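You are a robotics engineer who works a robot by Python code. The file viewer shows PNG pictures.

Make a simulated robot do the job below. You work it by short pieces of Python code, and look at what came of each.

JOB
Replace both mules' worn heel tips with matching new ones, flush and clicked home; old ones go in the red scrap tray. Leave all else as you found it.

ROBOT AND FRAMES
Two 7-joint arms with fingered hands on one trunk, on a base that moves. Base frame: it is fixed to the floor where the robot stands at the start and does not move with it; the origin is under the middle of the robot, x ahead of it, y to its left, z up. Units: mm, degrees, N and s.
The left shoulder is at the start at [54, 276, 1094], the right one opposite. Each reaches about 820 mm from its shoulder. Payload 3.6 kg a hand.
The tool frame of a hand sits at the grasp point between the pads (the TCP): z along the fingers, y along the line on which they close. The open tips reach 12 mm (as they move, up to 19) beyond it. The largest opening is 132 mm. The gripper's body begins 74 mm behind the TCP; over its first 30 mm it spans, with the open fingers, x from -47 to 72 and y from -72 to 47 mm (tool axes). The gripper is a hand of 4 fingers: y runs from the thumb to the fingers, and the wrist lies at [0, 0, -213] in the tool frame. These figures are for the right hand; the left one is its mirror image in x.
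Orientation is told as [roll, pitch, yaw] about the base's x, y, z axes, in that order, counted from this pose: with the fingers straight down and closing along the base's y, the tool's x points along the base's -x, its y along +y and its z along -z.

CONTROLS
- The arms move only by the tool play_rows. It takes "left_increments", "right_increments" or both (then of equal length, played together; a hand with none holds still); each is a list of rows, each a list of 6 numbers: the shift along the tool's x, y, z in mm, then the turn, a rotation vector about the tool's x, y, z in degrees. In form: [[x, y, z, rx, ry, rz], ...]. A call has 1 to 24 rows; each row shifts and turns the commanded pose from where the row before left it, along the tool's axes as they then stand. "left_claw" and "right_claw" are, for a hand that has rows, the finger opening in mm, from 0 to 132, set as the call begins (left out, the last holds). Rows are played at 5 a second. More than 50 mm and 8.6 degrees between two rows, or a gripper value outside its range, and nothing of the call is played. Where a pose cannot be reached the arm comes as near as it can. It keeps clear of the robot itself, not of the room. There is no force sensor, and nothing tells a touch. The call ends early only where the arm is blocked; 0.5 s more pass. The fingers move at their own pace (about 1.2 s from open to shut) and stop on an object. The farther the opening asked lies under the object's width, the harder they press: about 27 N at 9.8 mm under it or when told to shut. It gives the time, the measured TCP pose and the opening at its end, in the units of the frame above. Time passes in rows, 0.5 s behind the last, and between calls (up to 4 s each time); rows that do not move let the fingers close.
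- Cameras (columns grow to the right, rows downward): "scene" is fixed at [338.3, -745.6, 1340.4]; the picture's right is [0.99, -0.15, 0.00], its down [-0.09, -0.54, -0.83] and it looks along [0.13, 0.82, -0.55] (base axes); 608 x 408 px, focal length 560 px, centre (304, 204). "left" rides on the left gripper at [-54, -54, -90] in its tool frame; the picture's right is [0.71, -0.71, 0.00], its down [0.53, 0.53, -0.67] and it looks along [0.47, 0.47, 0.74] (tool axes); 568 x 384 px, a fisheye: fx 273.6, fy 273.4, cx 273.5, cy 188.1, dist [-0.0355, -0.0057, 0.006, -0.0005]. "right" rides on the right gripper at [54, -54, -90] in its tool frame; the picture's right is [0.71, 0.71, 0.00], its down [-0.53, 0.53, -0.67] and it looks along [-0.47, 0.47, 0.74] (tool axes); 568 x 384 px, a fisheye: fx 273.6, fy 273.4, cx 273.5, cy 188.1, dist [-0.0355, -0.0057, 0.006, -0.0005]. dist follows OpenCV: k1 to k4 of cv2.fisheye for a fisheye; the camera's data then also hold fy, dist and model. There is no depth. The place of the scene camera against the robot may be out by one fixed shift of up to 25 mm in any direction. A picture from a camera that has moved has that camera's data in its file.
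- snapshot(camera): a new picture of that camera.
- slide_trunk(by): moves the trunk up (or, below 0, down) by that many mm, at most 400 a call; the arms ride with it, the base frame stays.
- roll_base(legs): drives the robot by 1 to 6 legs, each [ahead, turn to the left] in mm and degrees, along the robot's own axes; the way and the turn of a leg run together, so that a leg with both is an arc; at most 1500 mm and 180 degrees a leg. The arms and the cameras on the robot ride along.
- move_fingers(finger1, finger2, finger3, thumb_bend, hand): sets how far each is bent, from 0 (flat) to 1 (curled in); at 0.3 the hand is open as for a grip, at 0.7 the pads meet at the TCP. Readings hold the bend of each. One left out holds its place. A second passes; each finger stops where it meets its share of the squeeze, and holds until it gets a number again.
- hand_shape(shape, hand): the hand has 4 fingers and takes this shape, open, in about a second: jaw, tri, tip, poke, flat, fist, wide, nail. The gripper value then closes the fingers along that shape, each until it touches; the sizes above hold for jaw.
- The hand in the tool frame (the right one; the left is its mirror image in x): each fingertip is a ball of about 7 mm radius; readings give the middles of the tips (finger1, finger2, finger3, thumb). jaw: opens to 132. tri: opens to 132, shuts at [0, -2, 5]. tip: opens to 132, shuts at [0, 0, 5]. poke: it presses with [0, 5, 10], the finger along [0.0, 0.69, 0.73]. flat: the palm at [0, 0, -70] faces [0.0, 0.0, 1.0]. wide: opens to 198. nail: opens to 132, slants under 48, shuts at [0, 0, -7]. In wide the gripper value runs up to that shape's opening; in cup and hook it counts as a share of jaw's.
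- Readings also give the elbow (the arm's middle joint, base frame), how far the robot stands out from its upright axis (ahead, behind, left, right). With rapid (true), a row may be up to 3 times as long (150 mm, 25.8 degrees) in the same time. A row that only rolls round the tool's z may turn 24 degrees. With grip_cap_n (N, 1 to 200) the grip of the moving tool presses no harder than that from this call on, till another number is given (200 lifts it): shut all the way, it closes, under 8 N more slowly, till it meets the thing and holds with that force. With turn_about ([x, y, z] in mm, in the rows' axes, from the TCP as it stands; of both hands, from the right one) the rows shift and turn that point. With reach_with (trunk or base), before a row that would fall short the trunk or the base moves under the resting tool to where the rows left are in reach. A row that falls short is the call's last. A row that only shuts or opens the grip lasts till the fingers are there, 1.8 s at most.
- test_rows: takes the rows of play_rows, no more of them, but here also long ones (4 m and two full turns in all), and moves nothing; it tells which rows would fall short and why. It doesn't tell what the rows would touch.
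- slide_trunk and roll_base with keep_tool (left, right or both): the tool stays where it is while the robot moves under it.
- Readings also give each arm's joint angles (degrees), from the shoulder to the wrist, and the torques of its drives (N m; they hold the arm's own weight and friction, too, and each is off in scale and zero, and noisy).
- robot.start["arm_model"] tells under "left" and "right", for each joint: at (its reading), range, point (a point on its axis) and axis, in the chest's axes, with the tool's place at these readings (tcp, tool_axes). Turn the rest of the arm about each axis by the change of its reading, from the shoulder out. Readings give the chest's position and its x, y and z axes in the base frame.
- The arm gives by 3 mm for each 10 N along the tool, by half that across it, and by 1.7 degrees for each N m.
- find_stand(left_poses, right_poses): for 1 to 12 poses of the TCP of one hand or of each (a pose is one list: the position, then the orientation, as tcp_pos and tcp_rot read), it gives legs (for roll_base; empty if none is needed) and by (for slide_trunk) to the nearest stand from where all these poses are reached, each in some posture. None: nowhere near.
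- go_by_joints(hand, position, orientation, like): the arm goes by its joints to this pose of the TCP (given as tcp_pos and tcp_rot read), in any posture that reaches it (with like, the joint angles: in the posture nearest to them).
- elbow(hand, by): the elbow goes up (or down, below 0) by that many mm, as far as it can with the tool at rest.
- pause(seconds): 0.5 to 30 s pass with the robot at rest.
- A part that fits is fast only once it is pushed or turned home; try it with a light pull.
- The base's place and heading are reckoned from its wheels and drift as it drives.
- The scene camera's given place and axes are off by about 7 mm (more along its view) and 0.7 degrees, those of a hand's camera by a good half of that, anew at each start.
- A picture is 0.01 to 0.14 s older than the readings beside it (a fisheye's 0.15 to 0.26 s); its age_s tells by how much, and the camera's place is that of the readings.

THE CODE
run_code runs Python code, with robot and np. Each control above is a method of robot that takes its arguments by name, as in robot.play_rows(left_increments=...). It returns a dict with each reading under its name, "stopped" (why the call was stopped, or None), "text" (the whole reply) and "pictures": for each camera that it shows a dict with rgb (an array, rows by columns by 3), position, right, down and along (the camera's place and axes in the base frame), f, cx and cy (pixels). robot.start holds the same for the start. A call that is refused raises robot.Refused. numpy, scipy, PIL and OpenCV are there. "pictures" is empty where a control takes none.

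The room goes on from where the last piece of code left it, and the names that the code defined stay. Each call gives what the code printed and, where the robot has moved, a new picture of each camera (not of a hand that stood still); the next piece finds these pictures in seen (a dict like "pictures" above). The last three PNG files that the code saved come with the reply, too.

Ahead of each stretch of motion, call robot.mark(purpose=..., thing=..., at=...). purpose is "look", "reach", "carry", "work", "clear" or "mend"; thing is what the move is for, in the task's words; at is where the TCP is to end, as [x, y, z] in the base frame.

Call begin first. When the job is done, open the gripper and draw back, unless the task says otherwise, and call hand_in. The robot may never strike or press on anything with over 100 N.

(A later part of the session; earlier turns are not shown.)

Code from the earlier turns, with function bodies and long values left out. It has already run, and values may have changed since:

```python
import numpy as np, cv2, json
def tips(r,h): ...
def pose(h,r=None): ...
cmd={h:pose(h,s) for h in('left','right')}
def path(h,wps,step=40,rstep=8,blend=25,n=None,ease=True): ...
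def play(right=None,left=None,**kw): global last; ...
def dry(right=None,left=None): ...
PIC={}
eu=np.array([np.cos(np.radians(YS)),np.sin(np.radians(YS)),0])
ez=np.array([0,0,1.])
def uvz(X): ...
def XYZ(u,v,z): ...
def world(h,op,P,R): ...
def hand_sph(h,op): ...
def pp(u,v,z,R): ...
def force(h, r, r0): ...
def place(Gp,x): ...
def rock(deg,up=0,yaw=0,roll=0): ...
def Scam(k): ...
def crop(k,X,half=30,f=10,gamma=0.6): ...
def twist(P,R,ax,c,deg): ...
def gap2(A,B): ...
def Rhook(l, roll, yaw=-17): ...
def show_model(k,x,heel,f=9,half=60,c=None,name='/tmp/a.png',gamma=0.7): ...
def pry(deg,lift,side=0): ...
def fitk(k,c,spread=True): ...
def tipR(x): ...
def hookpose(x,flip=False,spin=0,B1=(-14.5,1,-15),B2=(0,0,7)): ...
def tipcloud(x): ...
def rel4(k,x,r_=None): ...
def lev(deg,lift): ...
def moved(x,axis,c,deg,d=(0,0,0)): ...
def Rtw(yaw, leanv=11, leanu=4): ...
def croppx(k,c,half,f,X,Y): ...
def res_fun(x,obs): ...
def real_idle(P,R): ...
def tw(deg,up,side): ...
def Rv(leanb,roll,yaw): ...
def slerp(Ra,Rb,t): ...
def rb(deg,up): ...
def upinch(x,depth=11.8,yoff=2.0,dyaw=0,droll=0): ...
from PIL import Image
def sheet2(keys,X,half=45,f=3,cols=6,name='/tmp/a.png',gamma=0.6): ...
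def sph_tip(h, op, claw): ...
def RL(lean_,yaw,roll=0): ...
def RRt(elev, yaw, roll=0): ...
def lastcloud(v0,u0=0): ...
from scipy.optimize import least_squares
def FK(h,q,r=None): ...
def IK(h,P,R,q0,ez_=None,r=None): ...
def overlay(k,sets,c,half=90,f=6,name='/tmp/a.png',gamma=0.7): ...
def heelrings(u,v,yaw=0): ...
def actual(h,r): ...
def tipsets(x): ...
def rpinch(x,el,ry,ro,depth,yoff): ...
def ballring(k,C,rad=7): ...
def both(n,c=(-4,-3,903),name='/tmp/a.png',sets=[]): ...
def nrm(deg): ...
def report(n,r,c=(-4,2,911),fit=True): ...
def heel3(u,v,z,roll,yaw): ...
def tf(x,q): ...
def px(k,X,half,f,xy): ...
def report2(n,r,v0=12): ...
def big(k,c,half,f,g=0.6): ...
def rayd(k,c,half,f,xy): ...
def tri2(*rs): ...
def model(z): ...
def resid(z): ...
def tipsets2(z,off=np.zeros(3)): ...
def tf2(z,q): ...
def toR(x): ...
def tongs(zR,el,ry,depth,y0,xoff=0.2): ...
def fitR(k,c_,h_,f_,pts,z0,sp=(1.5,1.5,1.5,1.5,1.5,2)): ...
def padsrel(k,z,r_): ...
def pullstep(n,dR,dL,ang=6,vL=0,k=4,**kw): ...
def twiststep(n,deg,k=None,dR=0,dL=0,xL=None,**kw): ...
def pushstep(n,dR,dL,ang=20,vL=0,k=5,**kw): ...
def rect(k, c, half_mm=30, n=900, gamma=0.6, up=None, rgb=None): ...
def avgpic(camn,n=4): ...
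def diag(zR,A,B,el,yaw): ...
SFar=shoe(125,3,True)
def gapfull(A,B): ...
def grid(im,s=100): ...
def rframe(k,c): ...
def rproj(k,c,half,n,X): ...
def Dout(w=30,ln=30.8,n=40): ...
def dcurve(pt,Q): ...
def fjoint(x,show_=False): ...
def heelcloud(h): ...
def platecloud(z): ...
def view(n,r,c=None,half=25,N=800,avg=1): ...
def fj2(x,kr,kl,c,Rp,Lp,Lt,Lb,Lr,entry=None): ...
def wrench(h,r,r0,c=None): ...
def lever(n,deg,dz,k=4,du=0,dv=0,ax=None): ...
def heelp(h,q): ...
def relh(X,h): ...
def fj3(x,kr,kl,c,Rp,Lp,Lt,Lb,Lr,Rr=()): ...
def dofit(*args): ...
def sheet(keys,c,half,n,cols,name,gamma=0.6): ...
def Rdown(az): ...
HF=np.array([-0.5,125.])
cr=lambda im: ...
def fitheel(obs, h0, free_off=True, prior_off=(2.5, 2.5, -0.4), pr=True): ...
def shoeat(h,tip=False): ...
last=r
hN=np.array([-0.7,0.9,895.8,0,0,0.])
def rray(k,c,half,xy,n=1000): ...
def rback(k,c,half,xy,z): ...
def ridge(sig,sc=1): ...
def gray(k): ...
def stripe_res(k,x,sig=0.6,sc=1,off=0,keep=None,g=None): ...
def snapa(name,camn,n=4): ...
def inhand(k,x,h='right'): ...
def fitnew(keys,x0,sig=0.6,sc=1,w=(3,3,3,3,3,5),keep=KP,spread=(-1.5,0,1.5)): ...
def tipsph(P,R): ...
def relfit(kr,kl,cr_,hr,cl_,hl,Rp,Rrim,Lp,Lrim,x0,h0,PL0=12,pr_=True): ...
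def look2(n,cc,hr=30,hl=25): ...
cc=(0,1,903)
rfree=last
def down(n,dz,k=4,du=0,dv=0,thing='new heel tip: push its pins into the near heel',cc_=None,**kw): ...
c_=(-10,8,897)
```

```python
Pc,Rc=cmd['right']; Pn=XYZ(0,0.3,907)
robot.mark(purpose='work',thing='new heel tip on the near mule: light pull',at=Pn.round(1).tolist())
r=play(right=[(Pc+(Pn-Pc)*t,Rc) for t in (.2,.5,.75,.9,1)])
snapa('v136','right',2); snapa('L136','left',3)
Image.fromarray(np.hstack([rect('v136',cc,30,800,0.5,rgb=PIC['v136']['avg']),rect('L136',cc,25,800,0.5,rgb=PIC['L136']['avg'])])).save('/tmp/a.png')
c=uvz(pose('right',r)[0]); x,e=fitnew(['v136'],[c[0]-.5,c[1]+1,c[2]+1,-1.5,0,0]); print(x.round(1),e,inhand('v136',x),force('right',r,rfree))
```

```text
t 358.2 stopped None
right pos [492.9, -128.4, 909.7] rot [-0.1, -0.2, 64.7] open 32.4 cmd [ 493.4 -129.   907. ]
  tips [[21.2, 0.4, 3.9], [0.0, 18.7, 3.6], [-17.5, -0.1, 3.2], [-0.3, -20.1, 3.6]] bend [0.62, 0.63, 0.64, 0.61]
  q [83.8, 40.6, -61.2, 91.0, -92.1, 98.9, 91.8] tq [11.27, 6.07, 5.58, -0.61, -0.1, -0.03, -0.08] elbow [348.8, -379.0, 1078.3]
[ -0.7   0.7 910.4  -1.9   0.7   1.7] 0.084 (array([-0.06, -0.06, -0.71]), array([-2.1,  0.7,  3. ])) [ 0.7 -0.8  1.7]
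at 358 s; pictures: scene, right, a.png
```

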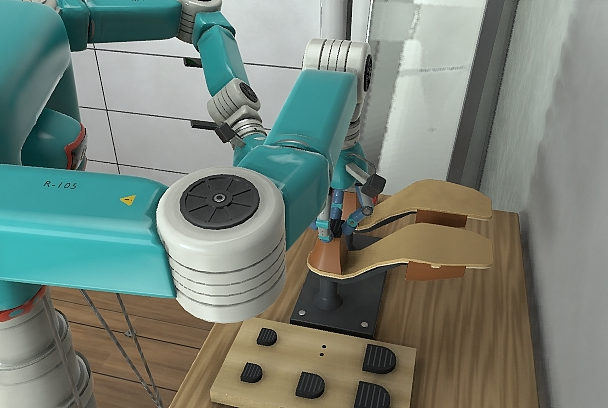

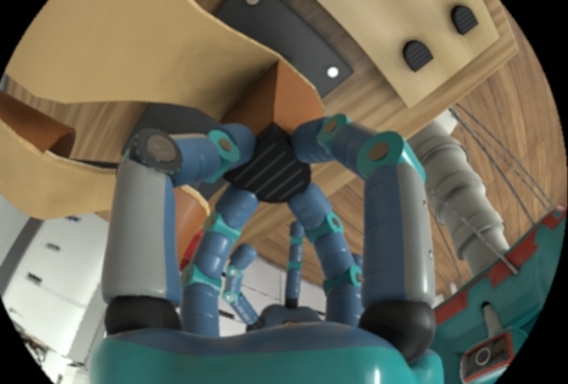

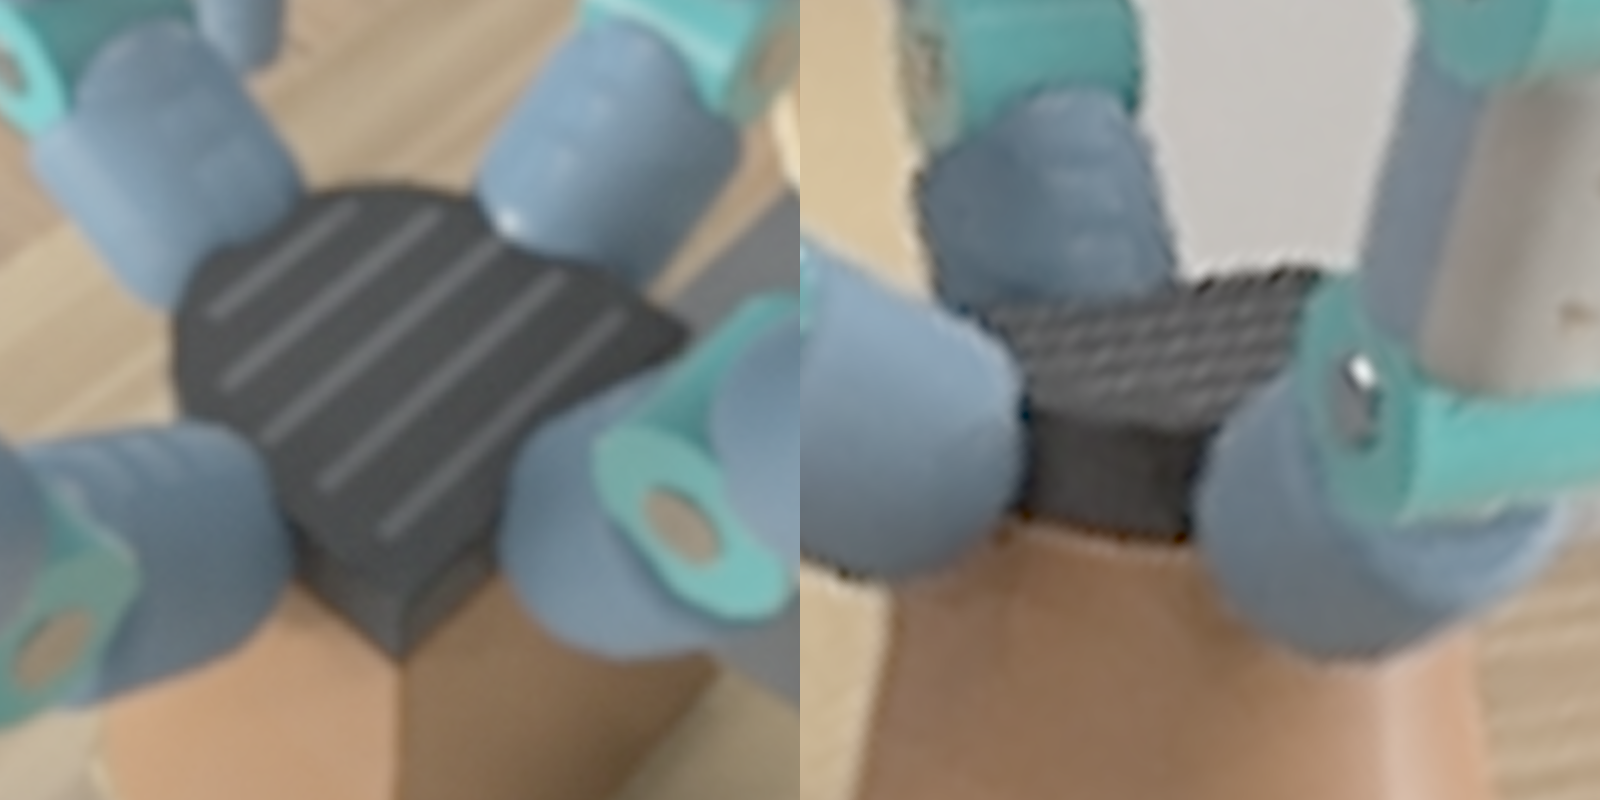

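```python
Pc,Rc=cmd['right']; Pn=XYZ(0.3,0.3,900.5)
robot.mark(purpose='work',thing='near mule: set it down on its last',at=Pn.round(1).tolist())
r=play(right=[(Pc+(Pn-Pc)*t,Rc) for t in (.5,1)])
Pu=XYZ(0.3,0.3,921)
robot.mark(purpose='clear',thing='new heel tip on the near mule',at=Pu.round(1).tolist())
r=play(right=[(Pn,Rc)]+[(Pn+(Pu-Pn)*t,Rc) for t in (.25,.7,1)],right_claw=42)
snapa('v137','right',3); snapa('L137','left',4)
x,e=fitnew(['v137'],[-.5,1,903.5,-1.5,0,1]); print(x.round(1),e)
Image.fromarray(np.hstack([rect('v137',cc,25,800,0.5,rgb=PIC['v137']['avg']),rect('L137',cc,25,800,0.5,rgb=PIC['L137']['avg'])])).save('/tmp/a.png')
```

```text
t 359.0 stopped None
right pos [494.1, -128.0, 903.8] rot [-0.2, -0.2, 64.5] open 32.4 cmd [ 493.7 -129.1  900.5]
  tips [[21.2, 0.4, 3.9], [0.0, 18.7, 3.6], [-17.5, -0.1, 3.2], [-0.1, -19.3, 4.2]] bend [0.62, 0.63, 0.64, 0.61]
  q [83.3, 40.3, -61.6, 90.7, -92.7, 98.4, 91.7] tq [10.98, 5.41, 5.07, -0.02, -0.16, -0.09, 0.0] elbow [351.4, -380.7, 1074.9]
t 361.0 stopped None
right pos [493.5, -128.6, 923.4] rot [-0.2, -0.1, 64.5] open 41.4 cmd [ 493.7 -129.1  921. ]
  tips [[28.3, -0.1, 4.7], [-0.2, 27.3, 4.8], [-27.0, -0.1, 5.3], [0.1, -26.8, 5.0]] bend [0.57, 0.57, 0.58, 0.57]
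  q [85.1, 40.7, -60.6, 90.4, -91.0, 100.1, 91.7] tq [10.61, 4.86, 4.94, -0.41, -0.12, -0.08, -0.06] elbow [350.1, -377.4, 1088.6]
[ -0.7   1.6 904.5  -2.2  -0.8   1.2] 0.09
at 361 s; pictures: scene, right, a.png
```

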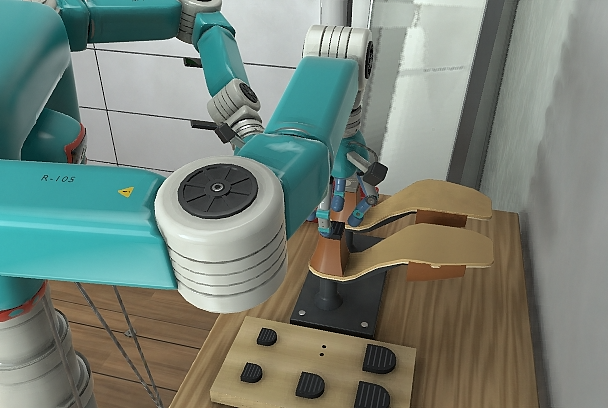

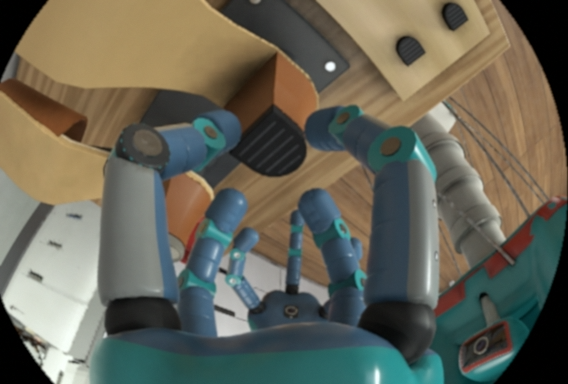

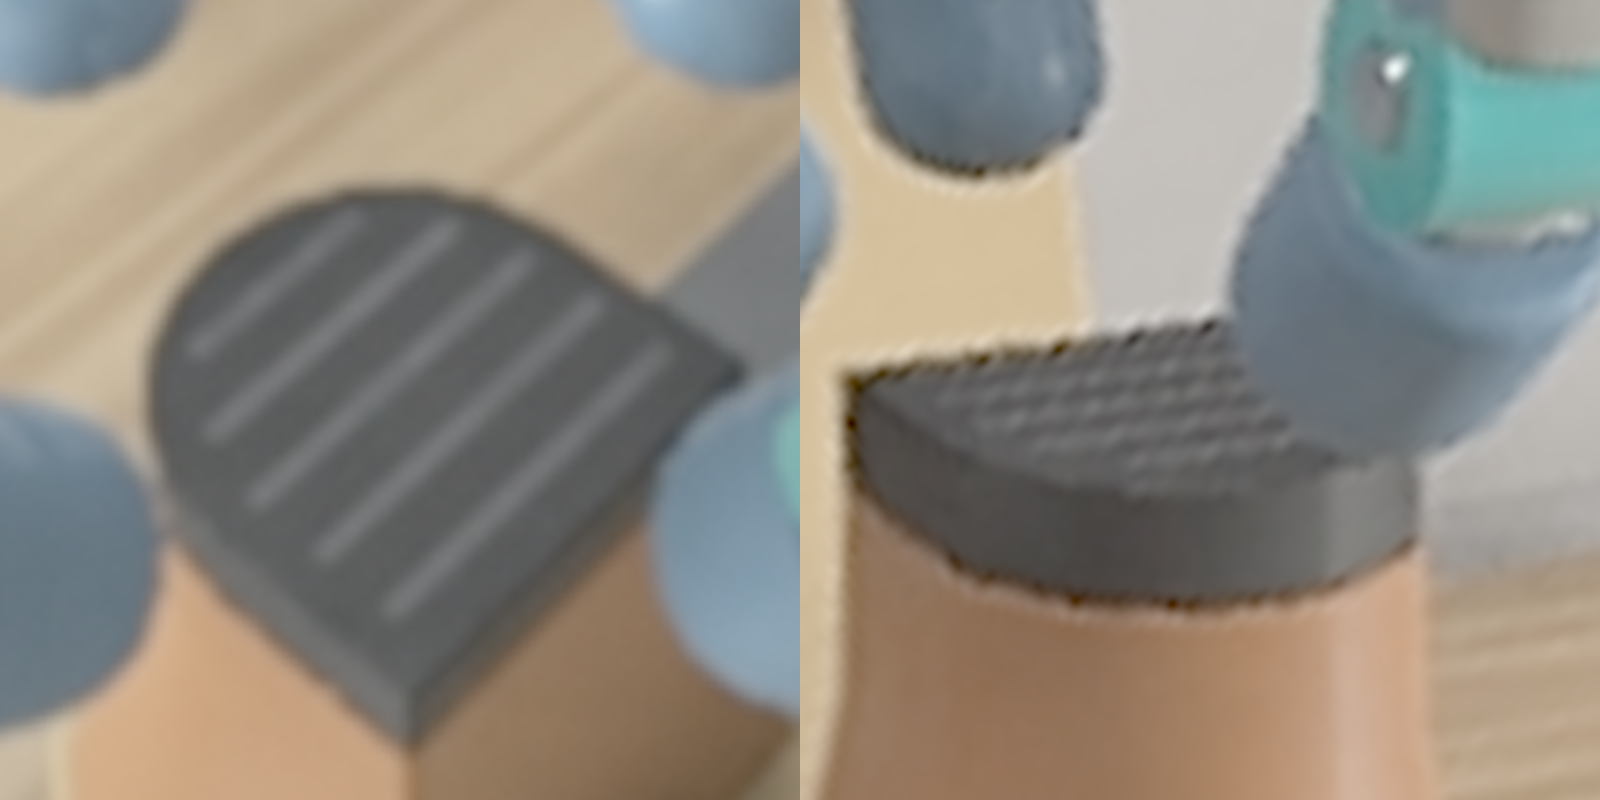

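```python
Pc,Rc=cmd['right']; Pn=XYZ(0.6,-0.3,888.5)
robot.mark(purpose='work',thing='new heel tip on the near mule: press it home',at=Pn.round(1).tolist())
r=play(right=[(Pc+(Pn-Pc)*t,Rc) for t in (0,.05,.2,.4,.6,.8,.93,1)],right_claw=5)
print(force('right',r,rfree),np.round([uvz(t) for t in tips(r,'right')],1))
snapa('L138','left',4)
Image.fromarray(np.hstack([rect('L137',cc,22,800,0.5,rgb=PIC['L137']['avg']),rect('L138',cc,22,800,0.5,rgb=PIC['L138']['avg'])])).save('/tmp/a.png')
```

```text
t 364.1 stopped None
right pos [493.9, -128.0, 916.3] rot [-1.1, -0.8, 64.7] open 6.4 cmd [ 493.7 -129.8  888.5]
  tips [[8.6, 0.3, 4.7], [-0.1, 9.6, 4.9], [-8.7, -0.1, 4.9], [-0.4, -9.0, 4.7]] bend [0.69, 0.69, 0.69, 0.68]
  q [84.0, 40.8, -61.0, 91.0, -92.7, 98.5, 91.6] tq [-2.97, -2.12, -6.06, -0.78, 0.15, -0.79, -0.03] elbow [351.1, -383.0, 1082.8]
[ -1.9   3.7 -35.6] [[ -0.4  -7.1 911.5]
 [ -9.5   1.8 911.2]
 [  0.4  10.2 911.5]
 [  9.1   1.7 911.8]]
at 364 s; pictures: scene, right, left, a.png
```

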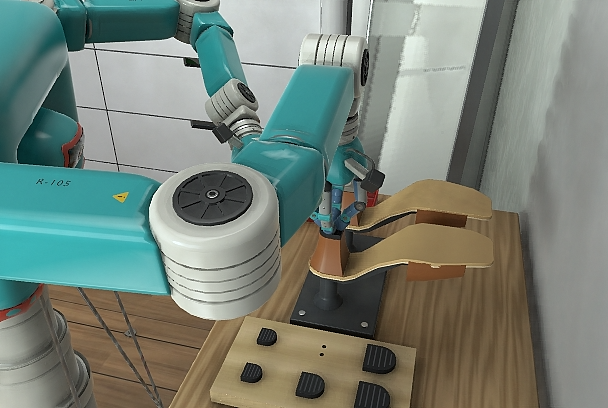

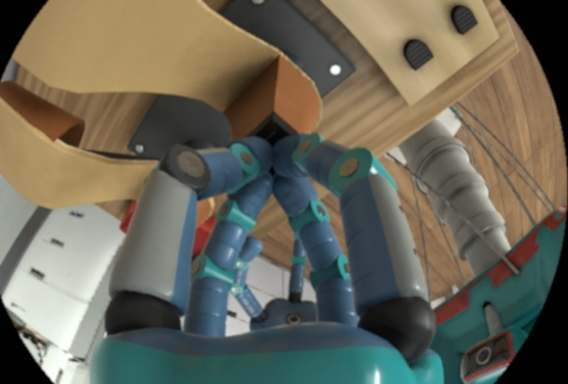

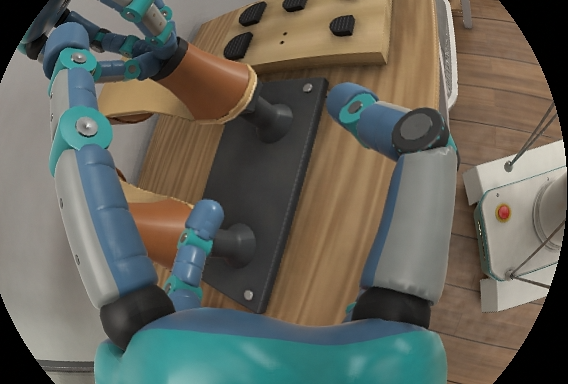

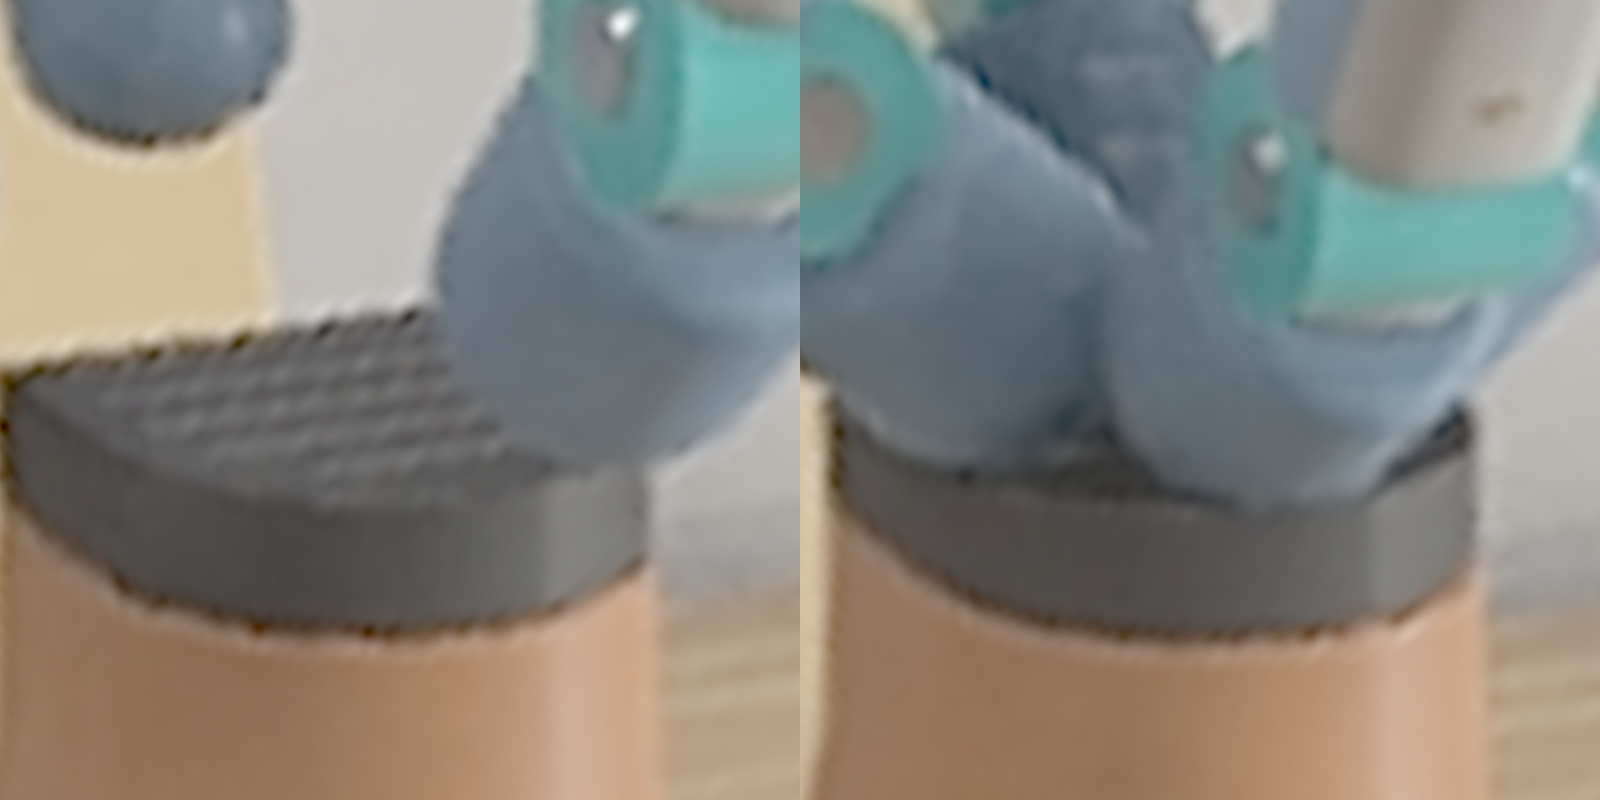

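```python
qL=last['left_joint angles']; qR=last['right_joint angles']
def hs2(h,op,P,R):
    # as world(), but the idle fingers may be fully flat (op up to 198)
    Sp=hand_sph(h,np.minimum(op,178)).copy()
    for i,o in enumerate(op):
        if o>178:
            a=np.radians((o-178)/20*7.5); s_=slice(15*i,15*i+15); d=Sp[15*i,:2]/np.linalg.norm(Sp[15*i,:2])
            rr=Sp[s_,:2]@d-37; zz=Sp[s_,2]+73
            Sp[s_,:2]=np.outer(37+rr*np.cos(a)+zz*np.sin(a),d); Sp[s_,2]=-73-rr*np.sin(a)+zz*np.cos(a)
    Sp[:,:3]=Sp[:,:3]@R.T+P; return Sp
for lean in (48,52,56,60):
  for yaw in (0,-5):
   for zh in (864,):
    Rh=RL(lean,yaw); Ph=np.array(pp(HF[0]+1,HF[1],zh,Rh)[:3])
    out_=[]
    for up in (178,198):
        Wh=hs2('left',[up,36,178,36],Ph,Rh)
        for az in (225,135):
            out_.append([gap2(Wh,world('right',[32]*4,XYZ(HF[0]+2,HF[1],905.5+dz),Rdown(az)))[:2] for dz in (0,15,30)])
    print(lean,yaw,IK('left',Ph,Rh,qL)[0],out_[0],out_[2])
for az in (135,225,315,45): print(az,IK('right',XYZ(1.5,125,906),Rdown(az),qR))
```

```text
48 0 [  86.2   32.1  -83.6  102.8 -143.5   63.5   -9.1] [(-1.9, 67), (-4.4, 82), (-7.9, 82)] [(-1.9, 67), (-4.4, 82), (-7.9, 82)]
48 -5 [  86.2   34.1  -84.1  103.1 -142.3   58.1  -13.5] [(-5.7, 61), (-6.0, 82), (-9.8, 82)] [(-5.7, 61), (-6.0, 82), (-9.8, 82)]
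52 0 [  82.5   32.1  -81.7  104.6 -150.8   65.    -8. ] [(1.9, 82), (-2.5, 82), (-5.5, 82)] [(1.9, 82), (-2.5, 82), (-5.5, 82)]
52 -5 [  82.4   34.3  -82.   105.  -149.7   59.3  -12.1] [(-0.2, 61), (-3.3, 82), (-6.4, 82)] [(-0.2, 61), (-3.3, 82), (-6.4, 82)]
56 0 [  78.6   31.9  -79.8  106.1 -158.1   66.2   -7.5] [(5.0, 82), (-0.0, 82), (-1.2, 82)] [(5.0, 82), (-0.0, 82), (-1.2, 82)]
56 -5 [  78.3   34.2  -79.9  106.5 -156.9   60.2  -11.4] [(5.0, 82), (-0.0, 82), (-1.4, 3)] [(5.0, 82), (-0.0, 82), (-1.2, 82)]
60 0 [  74.5   31.5  -78.   107.1 -165.2   66.9   -7.6] [(7.5, 2), (2.6, 3), (0.1, 3)] [(6.8, 13), (3.9, 82), (0.6, 3)]
60 -5 [  74.    33.9  -77.7  107.6 -164.    60.7  -11.2] [(4.9, 2), (0.8, 3), (-1.8, 3)] [(5.7, 2), (2.1, 3), (-1.4, 3)]
135 (array([ 92.8,  16.1, -63.8,  54.7, -96.2,  96.7, 125.2]), 0.0, array([ 362., -237., 1088.]))
225 (array([ 93.5,  16.4, -65.5,  54.8, -94.5,  95.8,  35.3]), 0.0, array([ 362., -238., 1092.]))
315 (array([ 93.9,  16.6, -66.5,  54.8, -93.6,  95.3, -54.7]), 0.0, array([ 362., -238., 1094.]))
45 (array([ 91.3,  15.2, -60.3,  54.7, -99.6,  98.6, 214.9]), 0.0, array([ 362., -236., 1081.]))
at 364 s; pictures: none, as the robot has not moved
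```

```python
Rd=Rdown(135+2); RLf=RL(58,1)
Pc,Rc=cmd['right']
sr=[(Pc+ez*d,Rc) for d in (10,25,38)]
cmd0=cmd['right']; cmd['right']=sr[-1]
sr+=path('right',[[*XYZ(0,25,938),slerp(Rc,Rd,.2)],[*XYZ(1.5,112,938),Rd],[*XYZ(1.5,125,930),Rd]],step=26,rstep=7.5,blend=12); cmd['right']=cmd0
PLs=XYZ(-112,127,880)
sl=path('left',[[*PLs,RLf]],n=len(sr)-1); sl.append(sl[-1])
SN=shoeat(hN,True)
for i,(a,b) in enumerate(zip(sr,sl)):
    Wr=world('right',[50]*4,*a); Wl=world('left',[178,72,178,72],*b)
    print(uvz(a[0]).round(),uvz(b[0]).round(),gap2(Wr,Wl)[0],gap2(Wr,SFar)[0],gap2(Wl,SFar)[0],round((Wl[:,2]-Wl[:,3]).min()))
print(dry(right=sr,left=sl))
```

```text
[  1.  -0. 898.] [-96.  73. 875.] 36.2 57.9 39.6 784
[  1.  -0. 914.] [-98.  80. 876.] 44.1 66.1 41.2 786
[  1.  -0. 926.] [-100.   86.  876.] 50.4 73.4 45.1 787
[  0.  10. 931.] [-102.   92.  877.] 47.0 65.7 49.5 788
[  0.  29. 938.] [-104.   98.  878.] 32.7 51.5 54.7 789
[  0.  46. 938.] [-105.  105.  878.] 20.8 38.6 61.2 791
[  1.  63. 938.] [-107.  111.  879.] 11.7 28.3 68.5 792
[  1.  81. 938.] [-109.  118.  879.] 8.1 23.3 73.0 793
[  1.  98. 938.] [-111.  124.  880.] 11.6 23.6 73.1 794
[  2. 116. 935.] [-112.  127.  880.] 20.7 21.8 73.5 795
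[  2. 125. 930.] [-112.  127.  880.] 26.0 18.4 73.5 795
left hand would fall short: row 8, 9 (row 8: joint 5 at its end (1 is at the shoulder); short by 6.0 mm and 5.0 degrees; another posture of the arm reaches the last pose; with reach_with the robot looks for a place from which the rows are in reach)
left fingertips at the last pose, as now bent (base frame): [[480.0, 15.0, 966.0], [461.0, 68.0, 877.0], [387.0, 54.0, 803.0], [428.0, -9.0, 877.0]]
right fingertips at the last pose, as now bent (base frame): [[537.0, -19.0, 926.0], [541.0, -7.0, 926.0], [553.0, -12.0, 926.0], [548.0, -24.0, 926.0]]
False
at 364 s; pictures: scene
```

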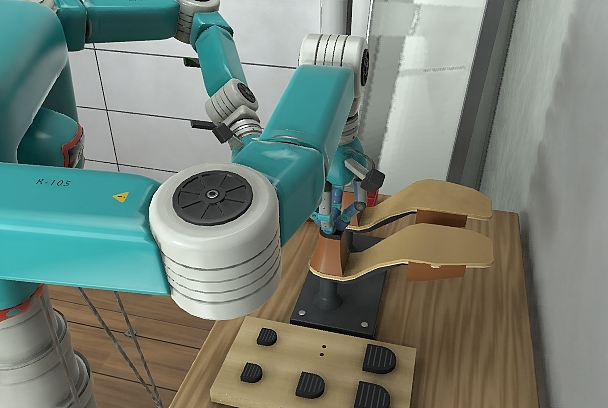

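```python
RLs=RL(51,0); PLs=XYZ(-124,127,878)
sl=path('left',[[*XYZ(-118,105,877),slerp(cmd['left'][1],RLs,.6)],[*PLs,RLs]],n=len(sr)-1); sl.append(sl[-1])
G_=[]
for i,(a,b) in enumerate(zip(sr,sl)):
    Wr=world('right',[50]*4,*a); Wl=world('left',[178,72,178,72],*b)
    G_.append([gap2(Wr,Wl)[0],gap2(Wr,SFar)[0],gap2(Wl,SFar)[0],round((Wl[:,2]-Wl[:,3]).min())])
print(np.min(G_,0)); ok=dry(right=sr,left=sl); print(ok)
if ok and np.min(G_)>6:
    robot.mark(purpose='reach',thing='worn heel tip of the far mule, and its heel',at=sr[-1][0].round(1).tolist())
    r=play(right=sr[:3],left=sl[:3]) if False else None
    # the fingers open only once they are off the near tip
    r=play(right=sr[:3],left=sl[:3])
    r=play(right=sr[3:],left=sl[3:],right_claw=50)
    cc=(0,125,902); look2(140,cc,28,40)
```

```text
[ 14.7  18.4  40.3 784. ]
True
t 365.3 stopped None
right pos [492.8, -129.3, 928.7] rot [-0.2, -0.1, 64.6] open 5.8 cmd [ 493.7 -129.8  926.5]
  tips [[10.2, 0.0, 5.3], [0.1, 9.5, 4.9], [-9.3, 0.1, 4.7], [-0.4, -9.0, 4.7]] bend [0.68, 0.68, 0.68, 0.68]
  q [85.5, 40.9, -60.5, 90.4, -90.6, 100.4, 91.7] tq [11.09, 5.82, 5.19, -0.51, 0.02, 0.01, -0.06] elbow [348.8, -376.4, 1092.7]
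left pos [430.8, -9.0, 874.8] rot [-9.6, -60.5, -50.2] open 71.7 cmd [431.8  -7.6 875.9]
  tips [[-96.2, 0.0, -8.1], [0.2, 41.6, 5.9], [95.9, 0.1, -8.9], [0.0, -41.8, 4.9]] bend [0.05, 0.48, 0.06, 0.48]
  q [65.8, 48.3, -73.2, 125.1, -150.9, 37.5, -34.2] tq [10.16, 2.55, 6.09, 1.98, -0.53, -0.34, 0.05] elbow [308.1, 442.3, 1003.1]
t 367.2 stopped None
right pos [546.3, -16.3, 933.0] rot [-0.2, 0.4, 23.3] open 50.4 cmd [545.5 -15.7 930. ]
  tips [[30.8, -0.7, 5.5], [0.8, 32.1, 4.5], [-31.4, -0.8, 4.4], [0.3, -32.0, 5.4]] bend [0.55, 0.55, 0.55, 0.54]
  q [96.0, 17.1, -64.1, 55.0, -93.4, 98.7, 123.5] tq [11.59, 6.78, 3.98, -0.17, -0.15, -0.11, -0.01] elbow [365.6, -236.3, 1112.0]
left pos [429.8, 38.1, 879.8] rot [0.0, -51.3, -23.8] open 71.7 cmd [431.7  37.2 878. ]
  tips [[-96.2, 0.0, -8.1], [0.2, 41.6, 5.9], [95.9, 0.1, -8.9], [0.0, -41.8, 4.9]] bend [0.05, 0.48, 0.06, 0.48]
  q [65.5, 36.2, -68.5, 133.2, -158.5, 89.7, -12.5] tq [9.74, 1.67, 4.83, 1.6, -0.78, -0.27, -0.07] elbow [325.4, 388.0, 976.7]
at 367 s; pictures: scene, right, left, a.png, b.png
```

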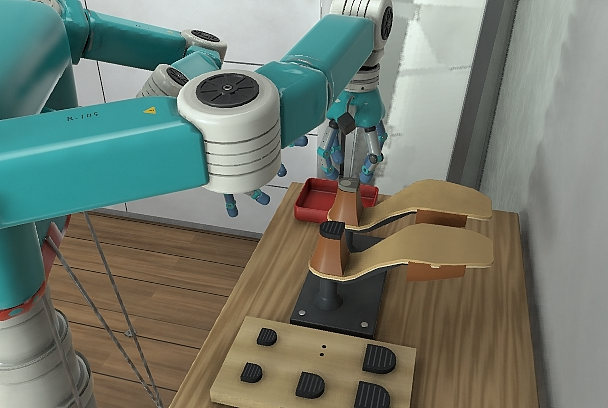

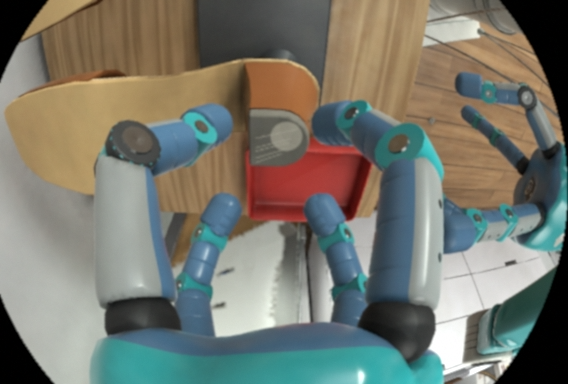

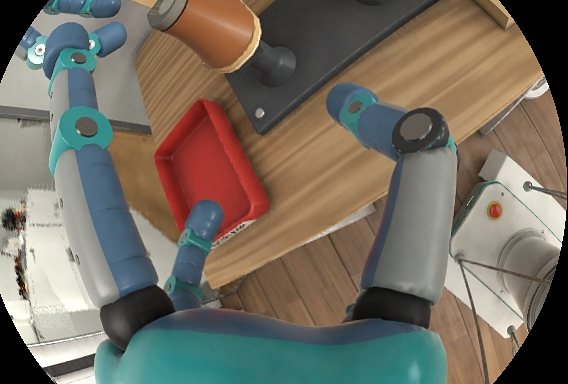

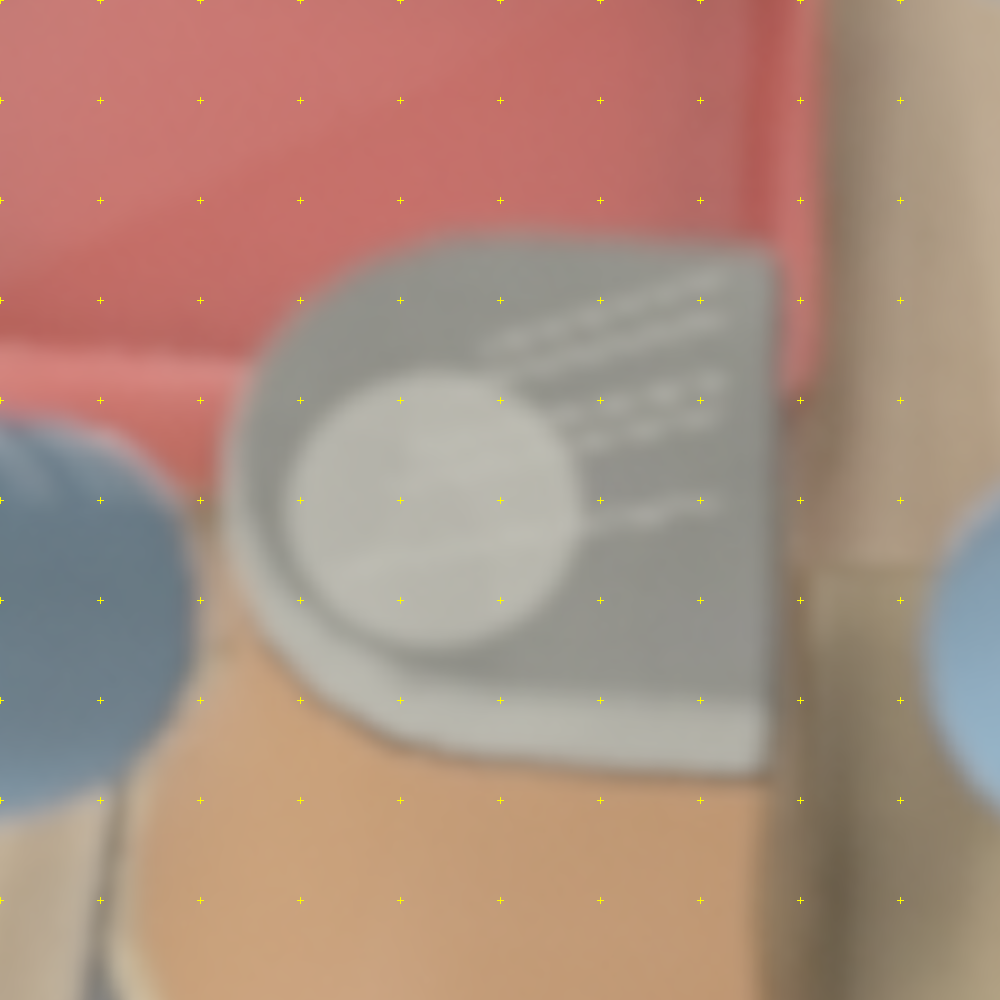

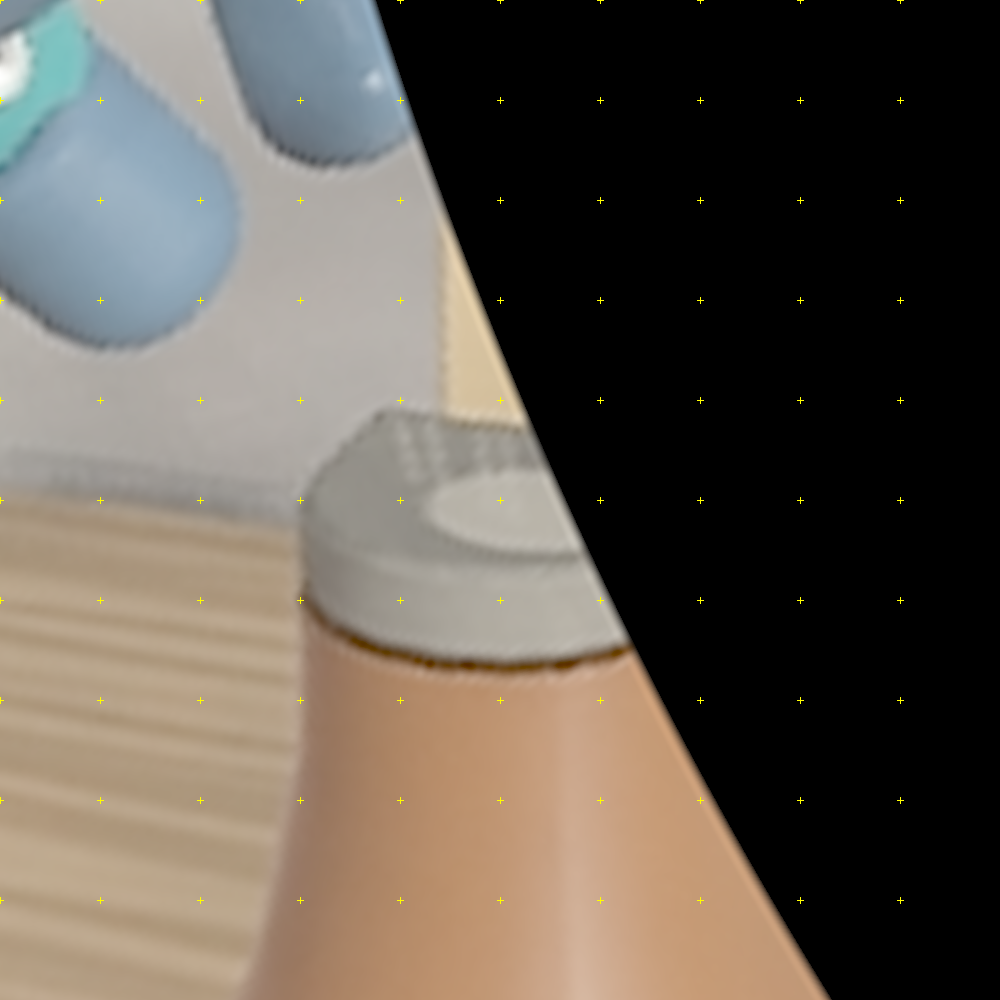

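```python
def fitold(k,c,half,pts,top,bot,x0,sz=0.7):
    def f(x):
        z=np.r_[x[:3],0,0,x[3]]; w,l=x[4:6]; T=lambda q: place(np.atleast_2d(np.array(q,float)),z); pf=lambda X: rproj(k,c,half,1000,X); mm=half/500
        M=dict(nft=T((l,-w,0)),nfb=T((l,-w,-7)),fft=T((l,w,0)),ffb=T((l,w,-7))); D_=Dout(2*w,2*l); e=[]
        for nm,xy in pts.items(): e+=list((pf(M[nm])[0]-xy)*mm/.3)
        for pt in top: e.append(dcurve(np.array(pt,float),pf(T(np.c_[D_,np.zeros(len(D_))])))*mm/.3)
        for pt in bot: e.append(dcurve(np.array(pt,float),pf(T(np.c_[D_,np.full(len(D_),-7)])))*mm/.3)
        return np.r_[e,(x[2]-x0[2])/sz,(w-15.6)/.4,(l-15.6)/.4]
    s=least_squares(f,np.r_[x0,15.6,15.6]); print(s.x.round(1),np.std(s.fun).round(2)); return s.x
xf=fitold('v140',cc,28,dict(fft=(778,248),nft=(770,705),nfb=(768,778)),((520,230),(650,238),(330,285),(220,470),(550,692),(775,500)),((450,757),(600,770),(300,690)),[0,125,903.5,0],1.0)
print(uvz(pose('right',last)[0]).round(1))
for xy,z in (((385,408),903),((300,500),903),((500,667),896),((500,510),903)): print(rback('L140',cc,40,xy,z).round(1))
print(rback('v140',cc,28,(433,508),xf[2]).round(1))
Image.fromarray(PIC['v140']['avg'][106:136,416:446].astype(np.uint8)).resize((750,750),Image.BICUBIC).save('/tmp/a.png')
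```

```text
[ -0.3 127.  903.6   1.1  15.4  15.6] 0.91
[  2.5 124.8 933. ]
[ 14.2 139.9 903. ]
[ -7.1 139.3 903. ]
[-16.8 119.7 896. ]
[ -4.2 123.6 903. ]
[ -3.5 123.2 903.6]
at 367 s; pictures: a.png
```

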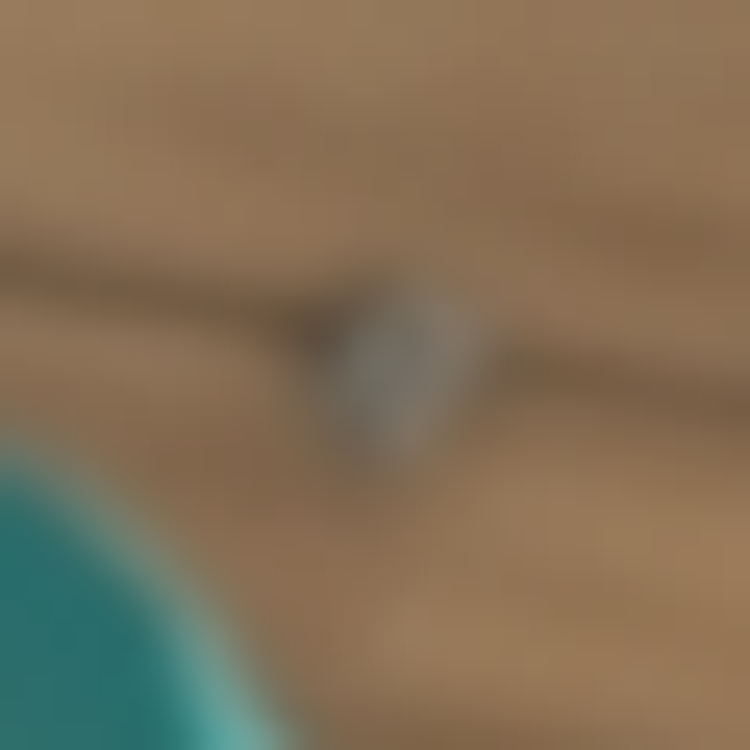

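```python
HF=np.array([-0.3,127.0]); SFar=shoeat([HF[0],HF[1],0,1.1],True)
Rd=Rdown(135+1.1); PRg=XYZ(HF[0]-0.5,HF[1]+0.1,901.2)
RLf=RL(57.5,1); PLg=np.array(pp(HF[0]+2.5,HF[1],867,RLf)[:3])
sl=path('left',[[*(PLg-eu*45+ez*3),RL(55,1)],[*PLg,RLf]],step=20,blend=10)
sr=path('right',[[*PRg,Rd]],n=4); sr+=[sr[-1]]*(len(sl)-4)
for a,b in zip(sr,sl):
    Wr=world('right',[50]*4,a[0]+ez*2.3,a[1]); Wl=world('left',[178,60,178,60],b[0]+ez*1.5-eu*1.5,b[1])
    print(uvz(a[0]).round(),uvz(b[0]).round(),gap2(Wr,Wl)[:3],gap2(Wr,SFar)[0],gap2(Wl,SFar)[0],round((Wl[:,2]-Wl[:,3]).min()))
print(dry(right=sr,left=sl), IK('left',PLg,RLf,last['left_joint angles'],last['left_elbow'][2]))
```

```text
[  1. 125. 925.] [-115.  127.  877.] (23.8, 21, 14) 15.6 65.1 801
[  0. 126. 916.] [-98. 127. 876.] (16.0, 21, 14) 8.0 55.5 798
[ -0. 127. 906.] [-80. 127. 875.] (11.9, 17, 13) 4.2 49.0 796
[ -1. 127. 901.] [-63. 127. 874.] (8.1, 61, 9) 4.2 44.7 794
[ -1. 127. 901.] [-46. 127. 873.] (9.1, 61, 8) 4.2 30.5 792
[ -1. 127. 901.] [-28. 127. 871.] (9.0, 17, 4) 4.2 18.7 790
[ -1. 127. 901.] [-11. 127. 870.] (9.9, 14, 54) 4.2 11.5 788
[ -1. 127. 901.] [ -2. 127. 870.] (5.1, 2, 82) 4.2 10.4 786
True (array([  68.8,   29. ,  -69.1,  106.6, -163.3,   71. ,  -17.1]), 0.0, array([340., 344., 977.]))
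at 367 s; pictures: scene
```

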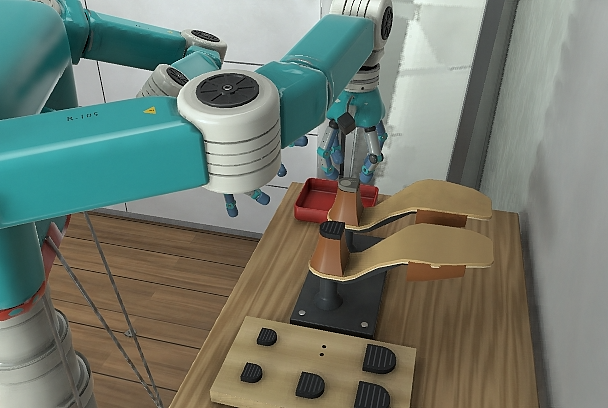

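```python
robot.mark(purpose='reach',thing='worn heel tip of the far mule, and its heel',at=PRg.round(1).tolist())
r=play(right=sr,left=sl,left_claw=60)
rfree=r
print(np.round([uvz(t) for t in tips(r,'right')],1),np.round([uvz(t) for t in tips(r,'left')],1))
cc=(0,126,900); look2(141,cc,32,45)
```

```text
t 369.3 stopped None
right pos [543.2, -12.3, 903.4] rot [-0.4, -0.1, 22.3] open 50.4 cmd [544.3 -12.9 901.2]
  tips [[30.8, -0.7, 5.5], [0.8, 32.1, 4.5], [-31.4, -0.8, 4.4], [0.3, -32.0, 5.4]] bend [0.55, 0.55, 0.55, 0.54]
  q [93.3, 16.8, -65.6, 57.2, -95.0, 95.9, 126.0] tq [11.22, 5.37, 4.16, -0.47, -0.07, -0.05, -0.04] elbow [366.4, -239.4, 1090.9]
left pos [540.9, -13.9, 869.3] rot [0.0, -57.7, -23.0] open 60.1 cmd [543.1 -12.5 869.7]
  tips [[-96.2, 0.0, -8.1], [-0.2, 36.6, 5.2], [96.1, -0.2, -8.1], [0.5, -37.1, 5.3]] bend [0.05, 0.52, 0.06, 0.52]
  q [68.4, 28.8, -68.9, 107.5, -163.9, 72.0, -17.0] tq [10.4, 1.87, 5.61, 1.96, -0.81, -0.17, 0.05] elbow [341.7, 343.0, 975.1]
[[-22.7 104.4 897.9]
 [-25.7 148.8 898.7]
 [ 20.3 149.3 899.1]
 [ 21.  104.8 898.2]] [[ 41.1 125.6 954.9]
 [  0.4 161.5 866.7]
 [-61.6 123.6 792.4]
 [  1.4  87.8 866. ]]
at 369 s; pictures: scene, right, left, a.png, b.png
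```

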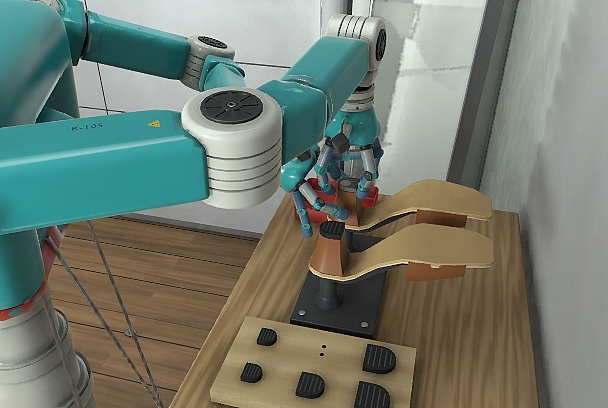

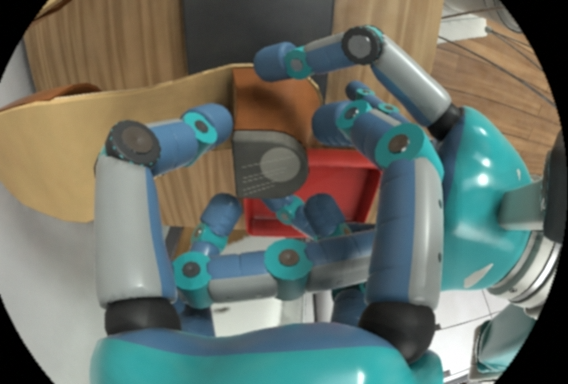

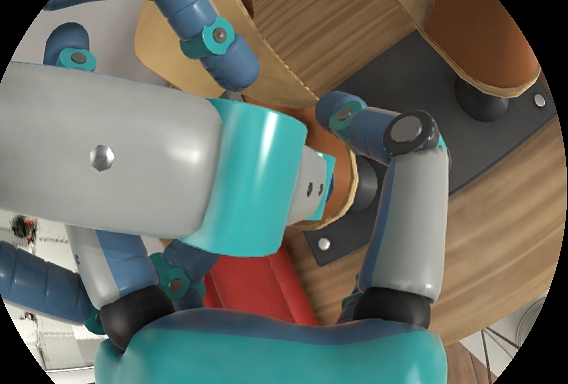

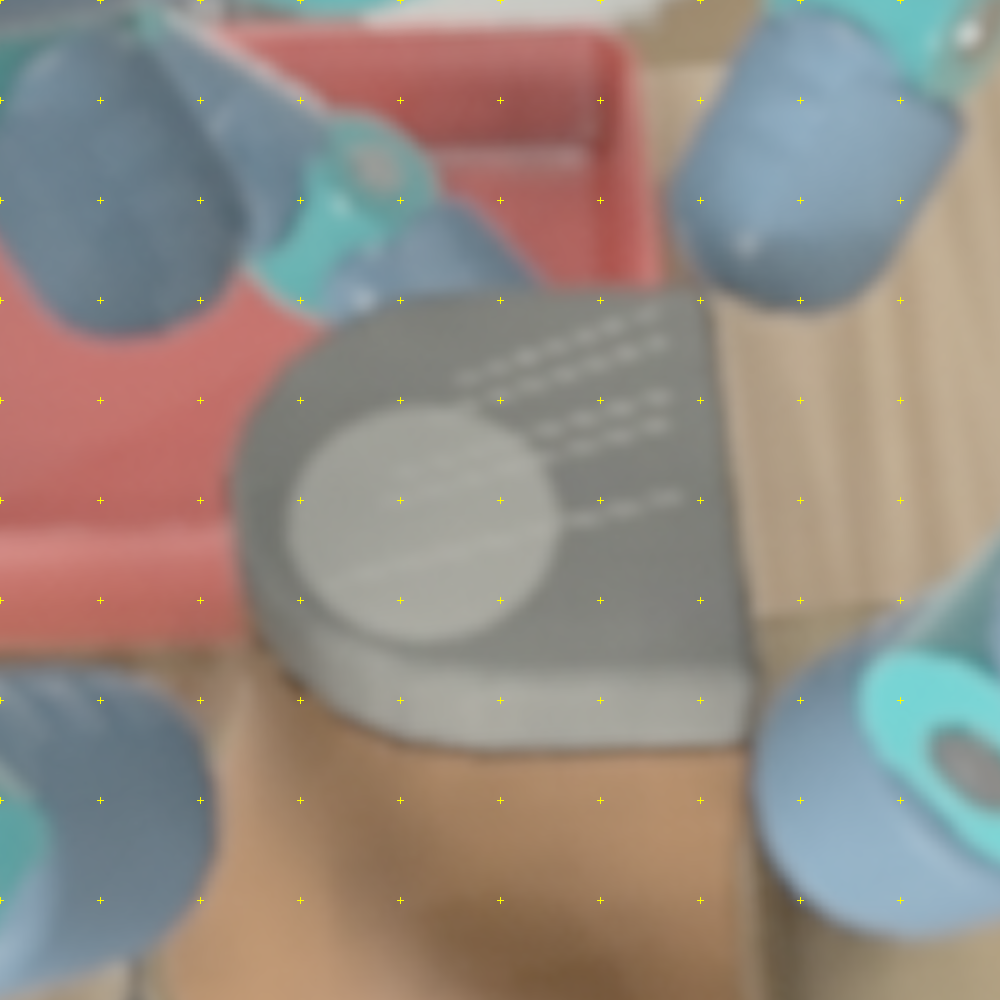

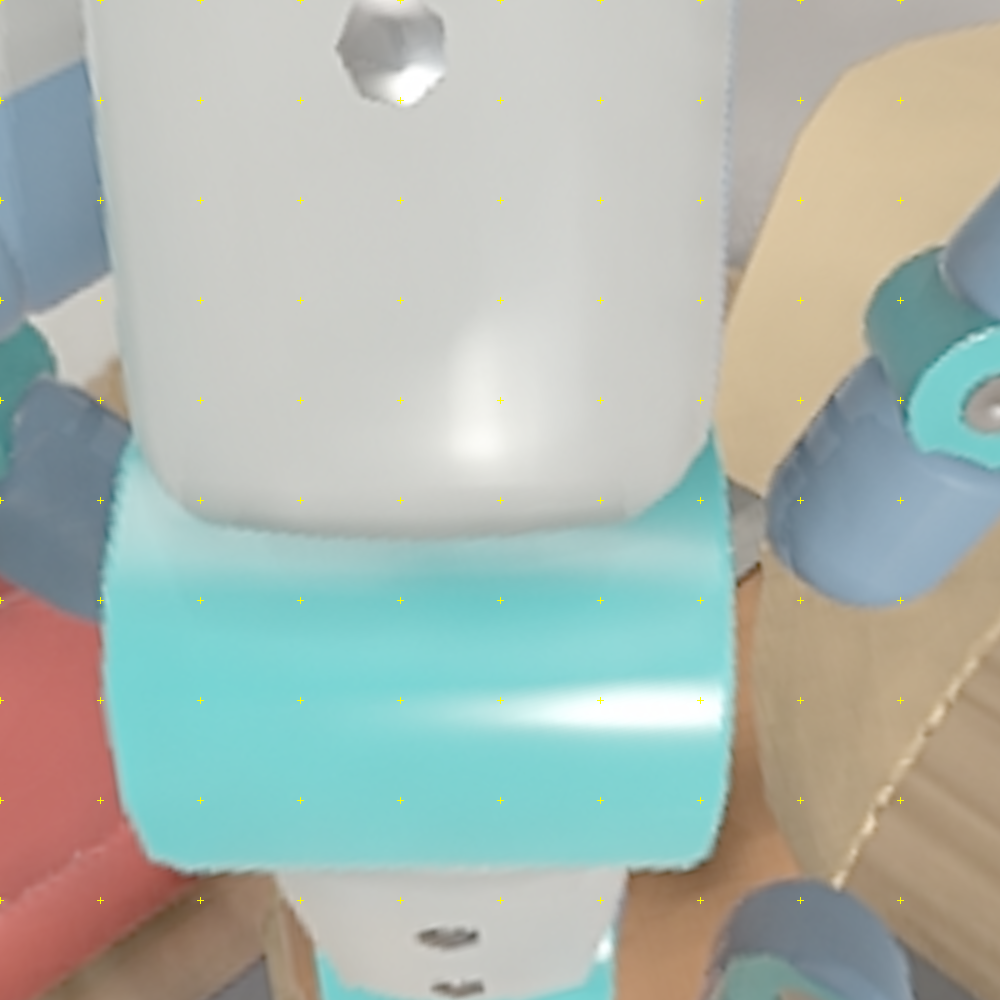

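```python
xf=fitold('v141',cc,32,dict(fft=(712,287),nft=(757,672),nfb=(745,745)),((560,288),(450,292),(300,358),(232,480),(500,672),(735,480)),((480,755),(620,750),(320,705)),[-0.5,126,903.3,1],2.0)
Pm=uvz(pose('right',last)[0]); print(Pm.round(1),(xf[:3]-Pm).round(1))
print(rback('v141',cc,32,(423,523),xf[2]).round(1))
# triangulate the wear spot from the two right-hand pictures
C1,d1=rray('v140',(0,125,902),28,(433,508)); C2,d2=rray('v141',cc,32,(423,523))
t=np.linalg.lstsq(np.c_[d1,-d2],C2-C1,rcond=None)[0]; print(uvz(C1+t[0]*d1).round(1),uvz(C2+t[1]*d2).round(1))
```

```text
[ -1.1 124.8 904.5  -0.   15.4  15.5] 0.88
[ -2.  127.2 903.4] [ 0.9 -2.4  1.1]
[ -4.7 120.9 904.5]
[ -4.5 130.6 891. ] [ -5.2 130.8 891.2]
at 369 s; pictures: none, as the robot has not moved
```

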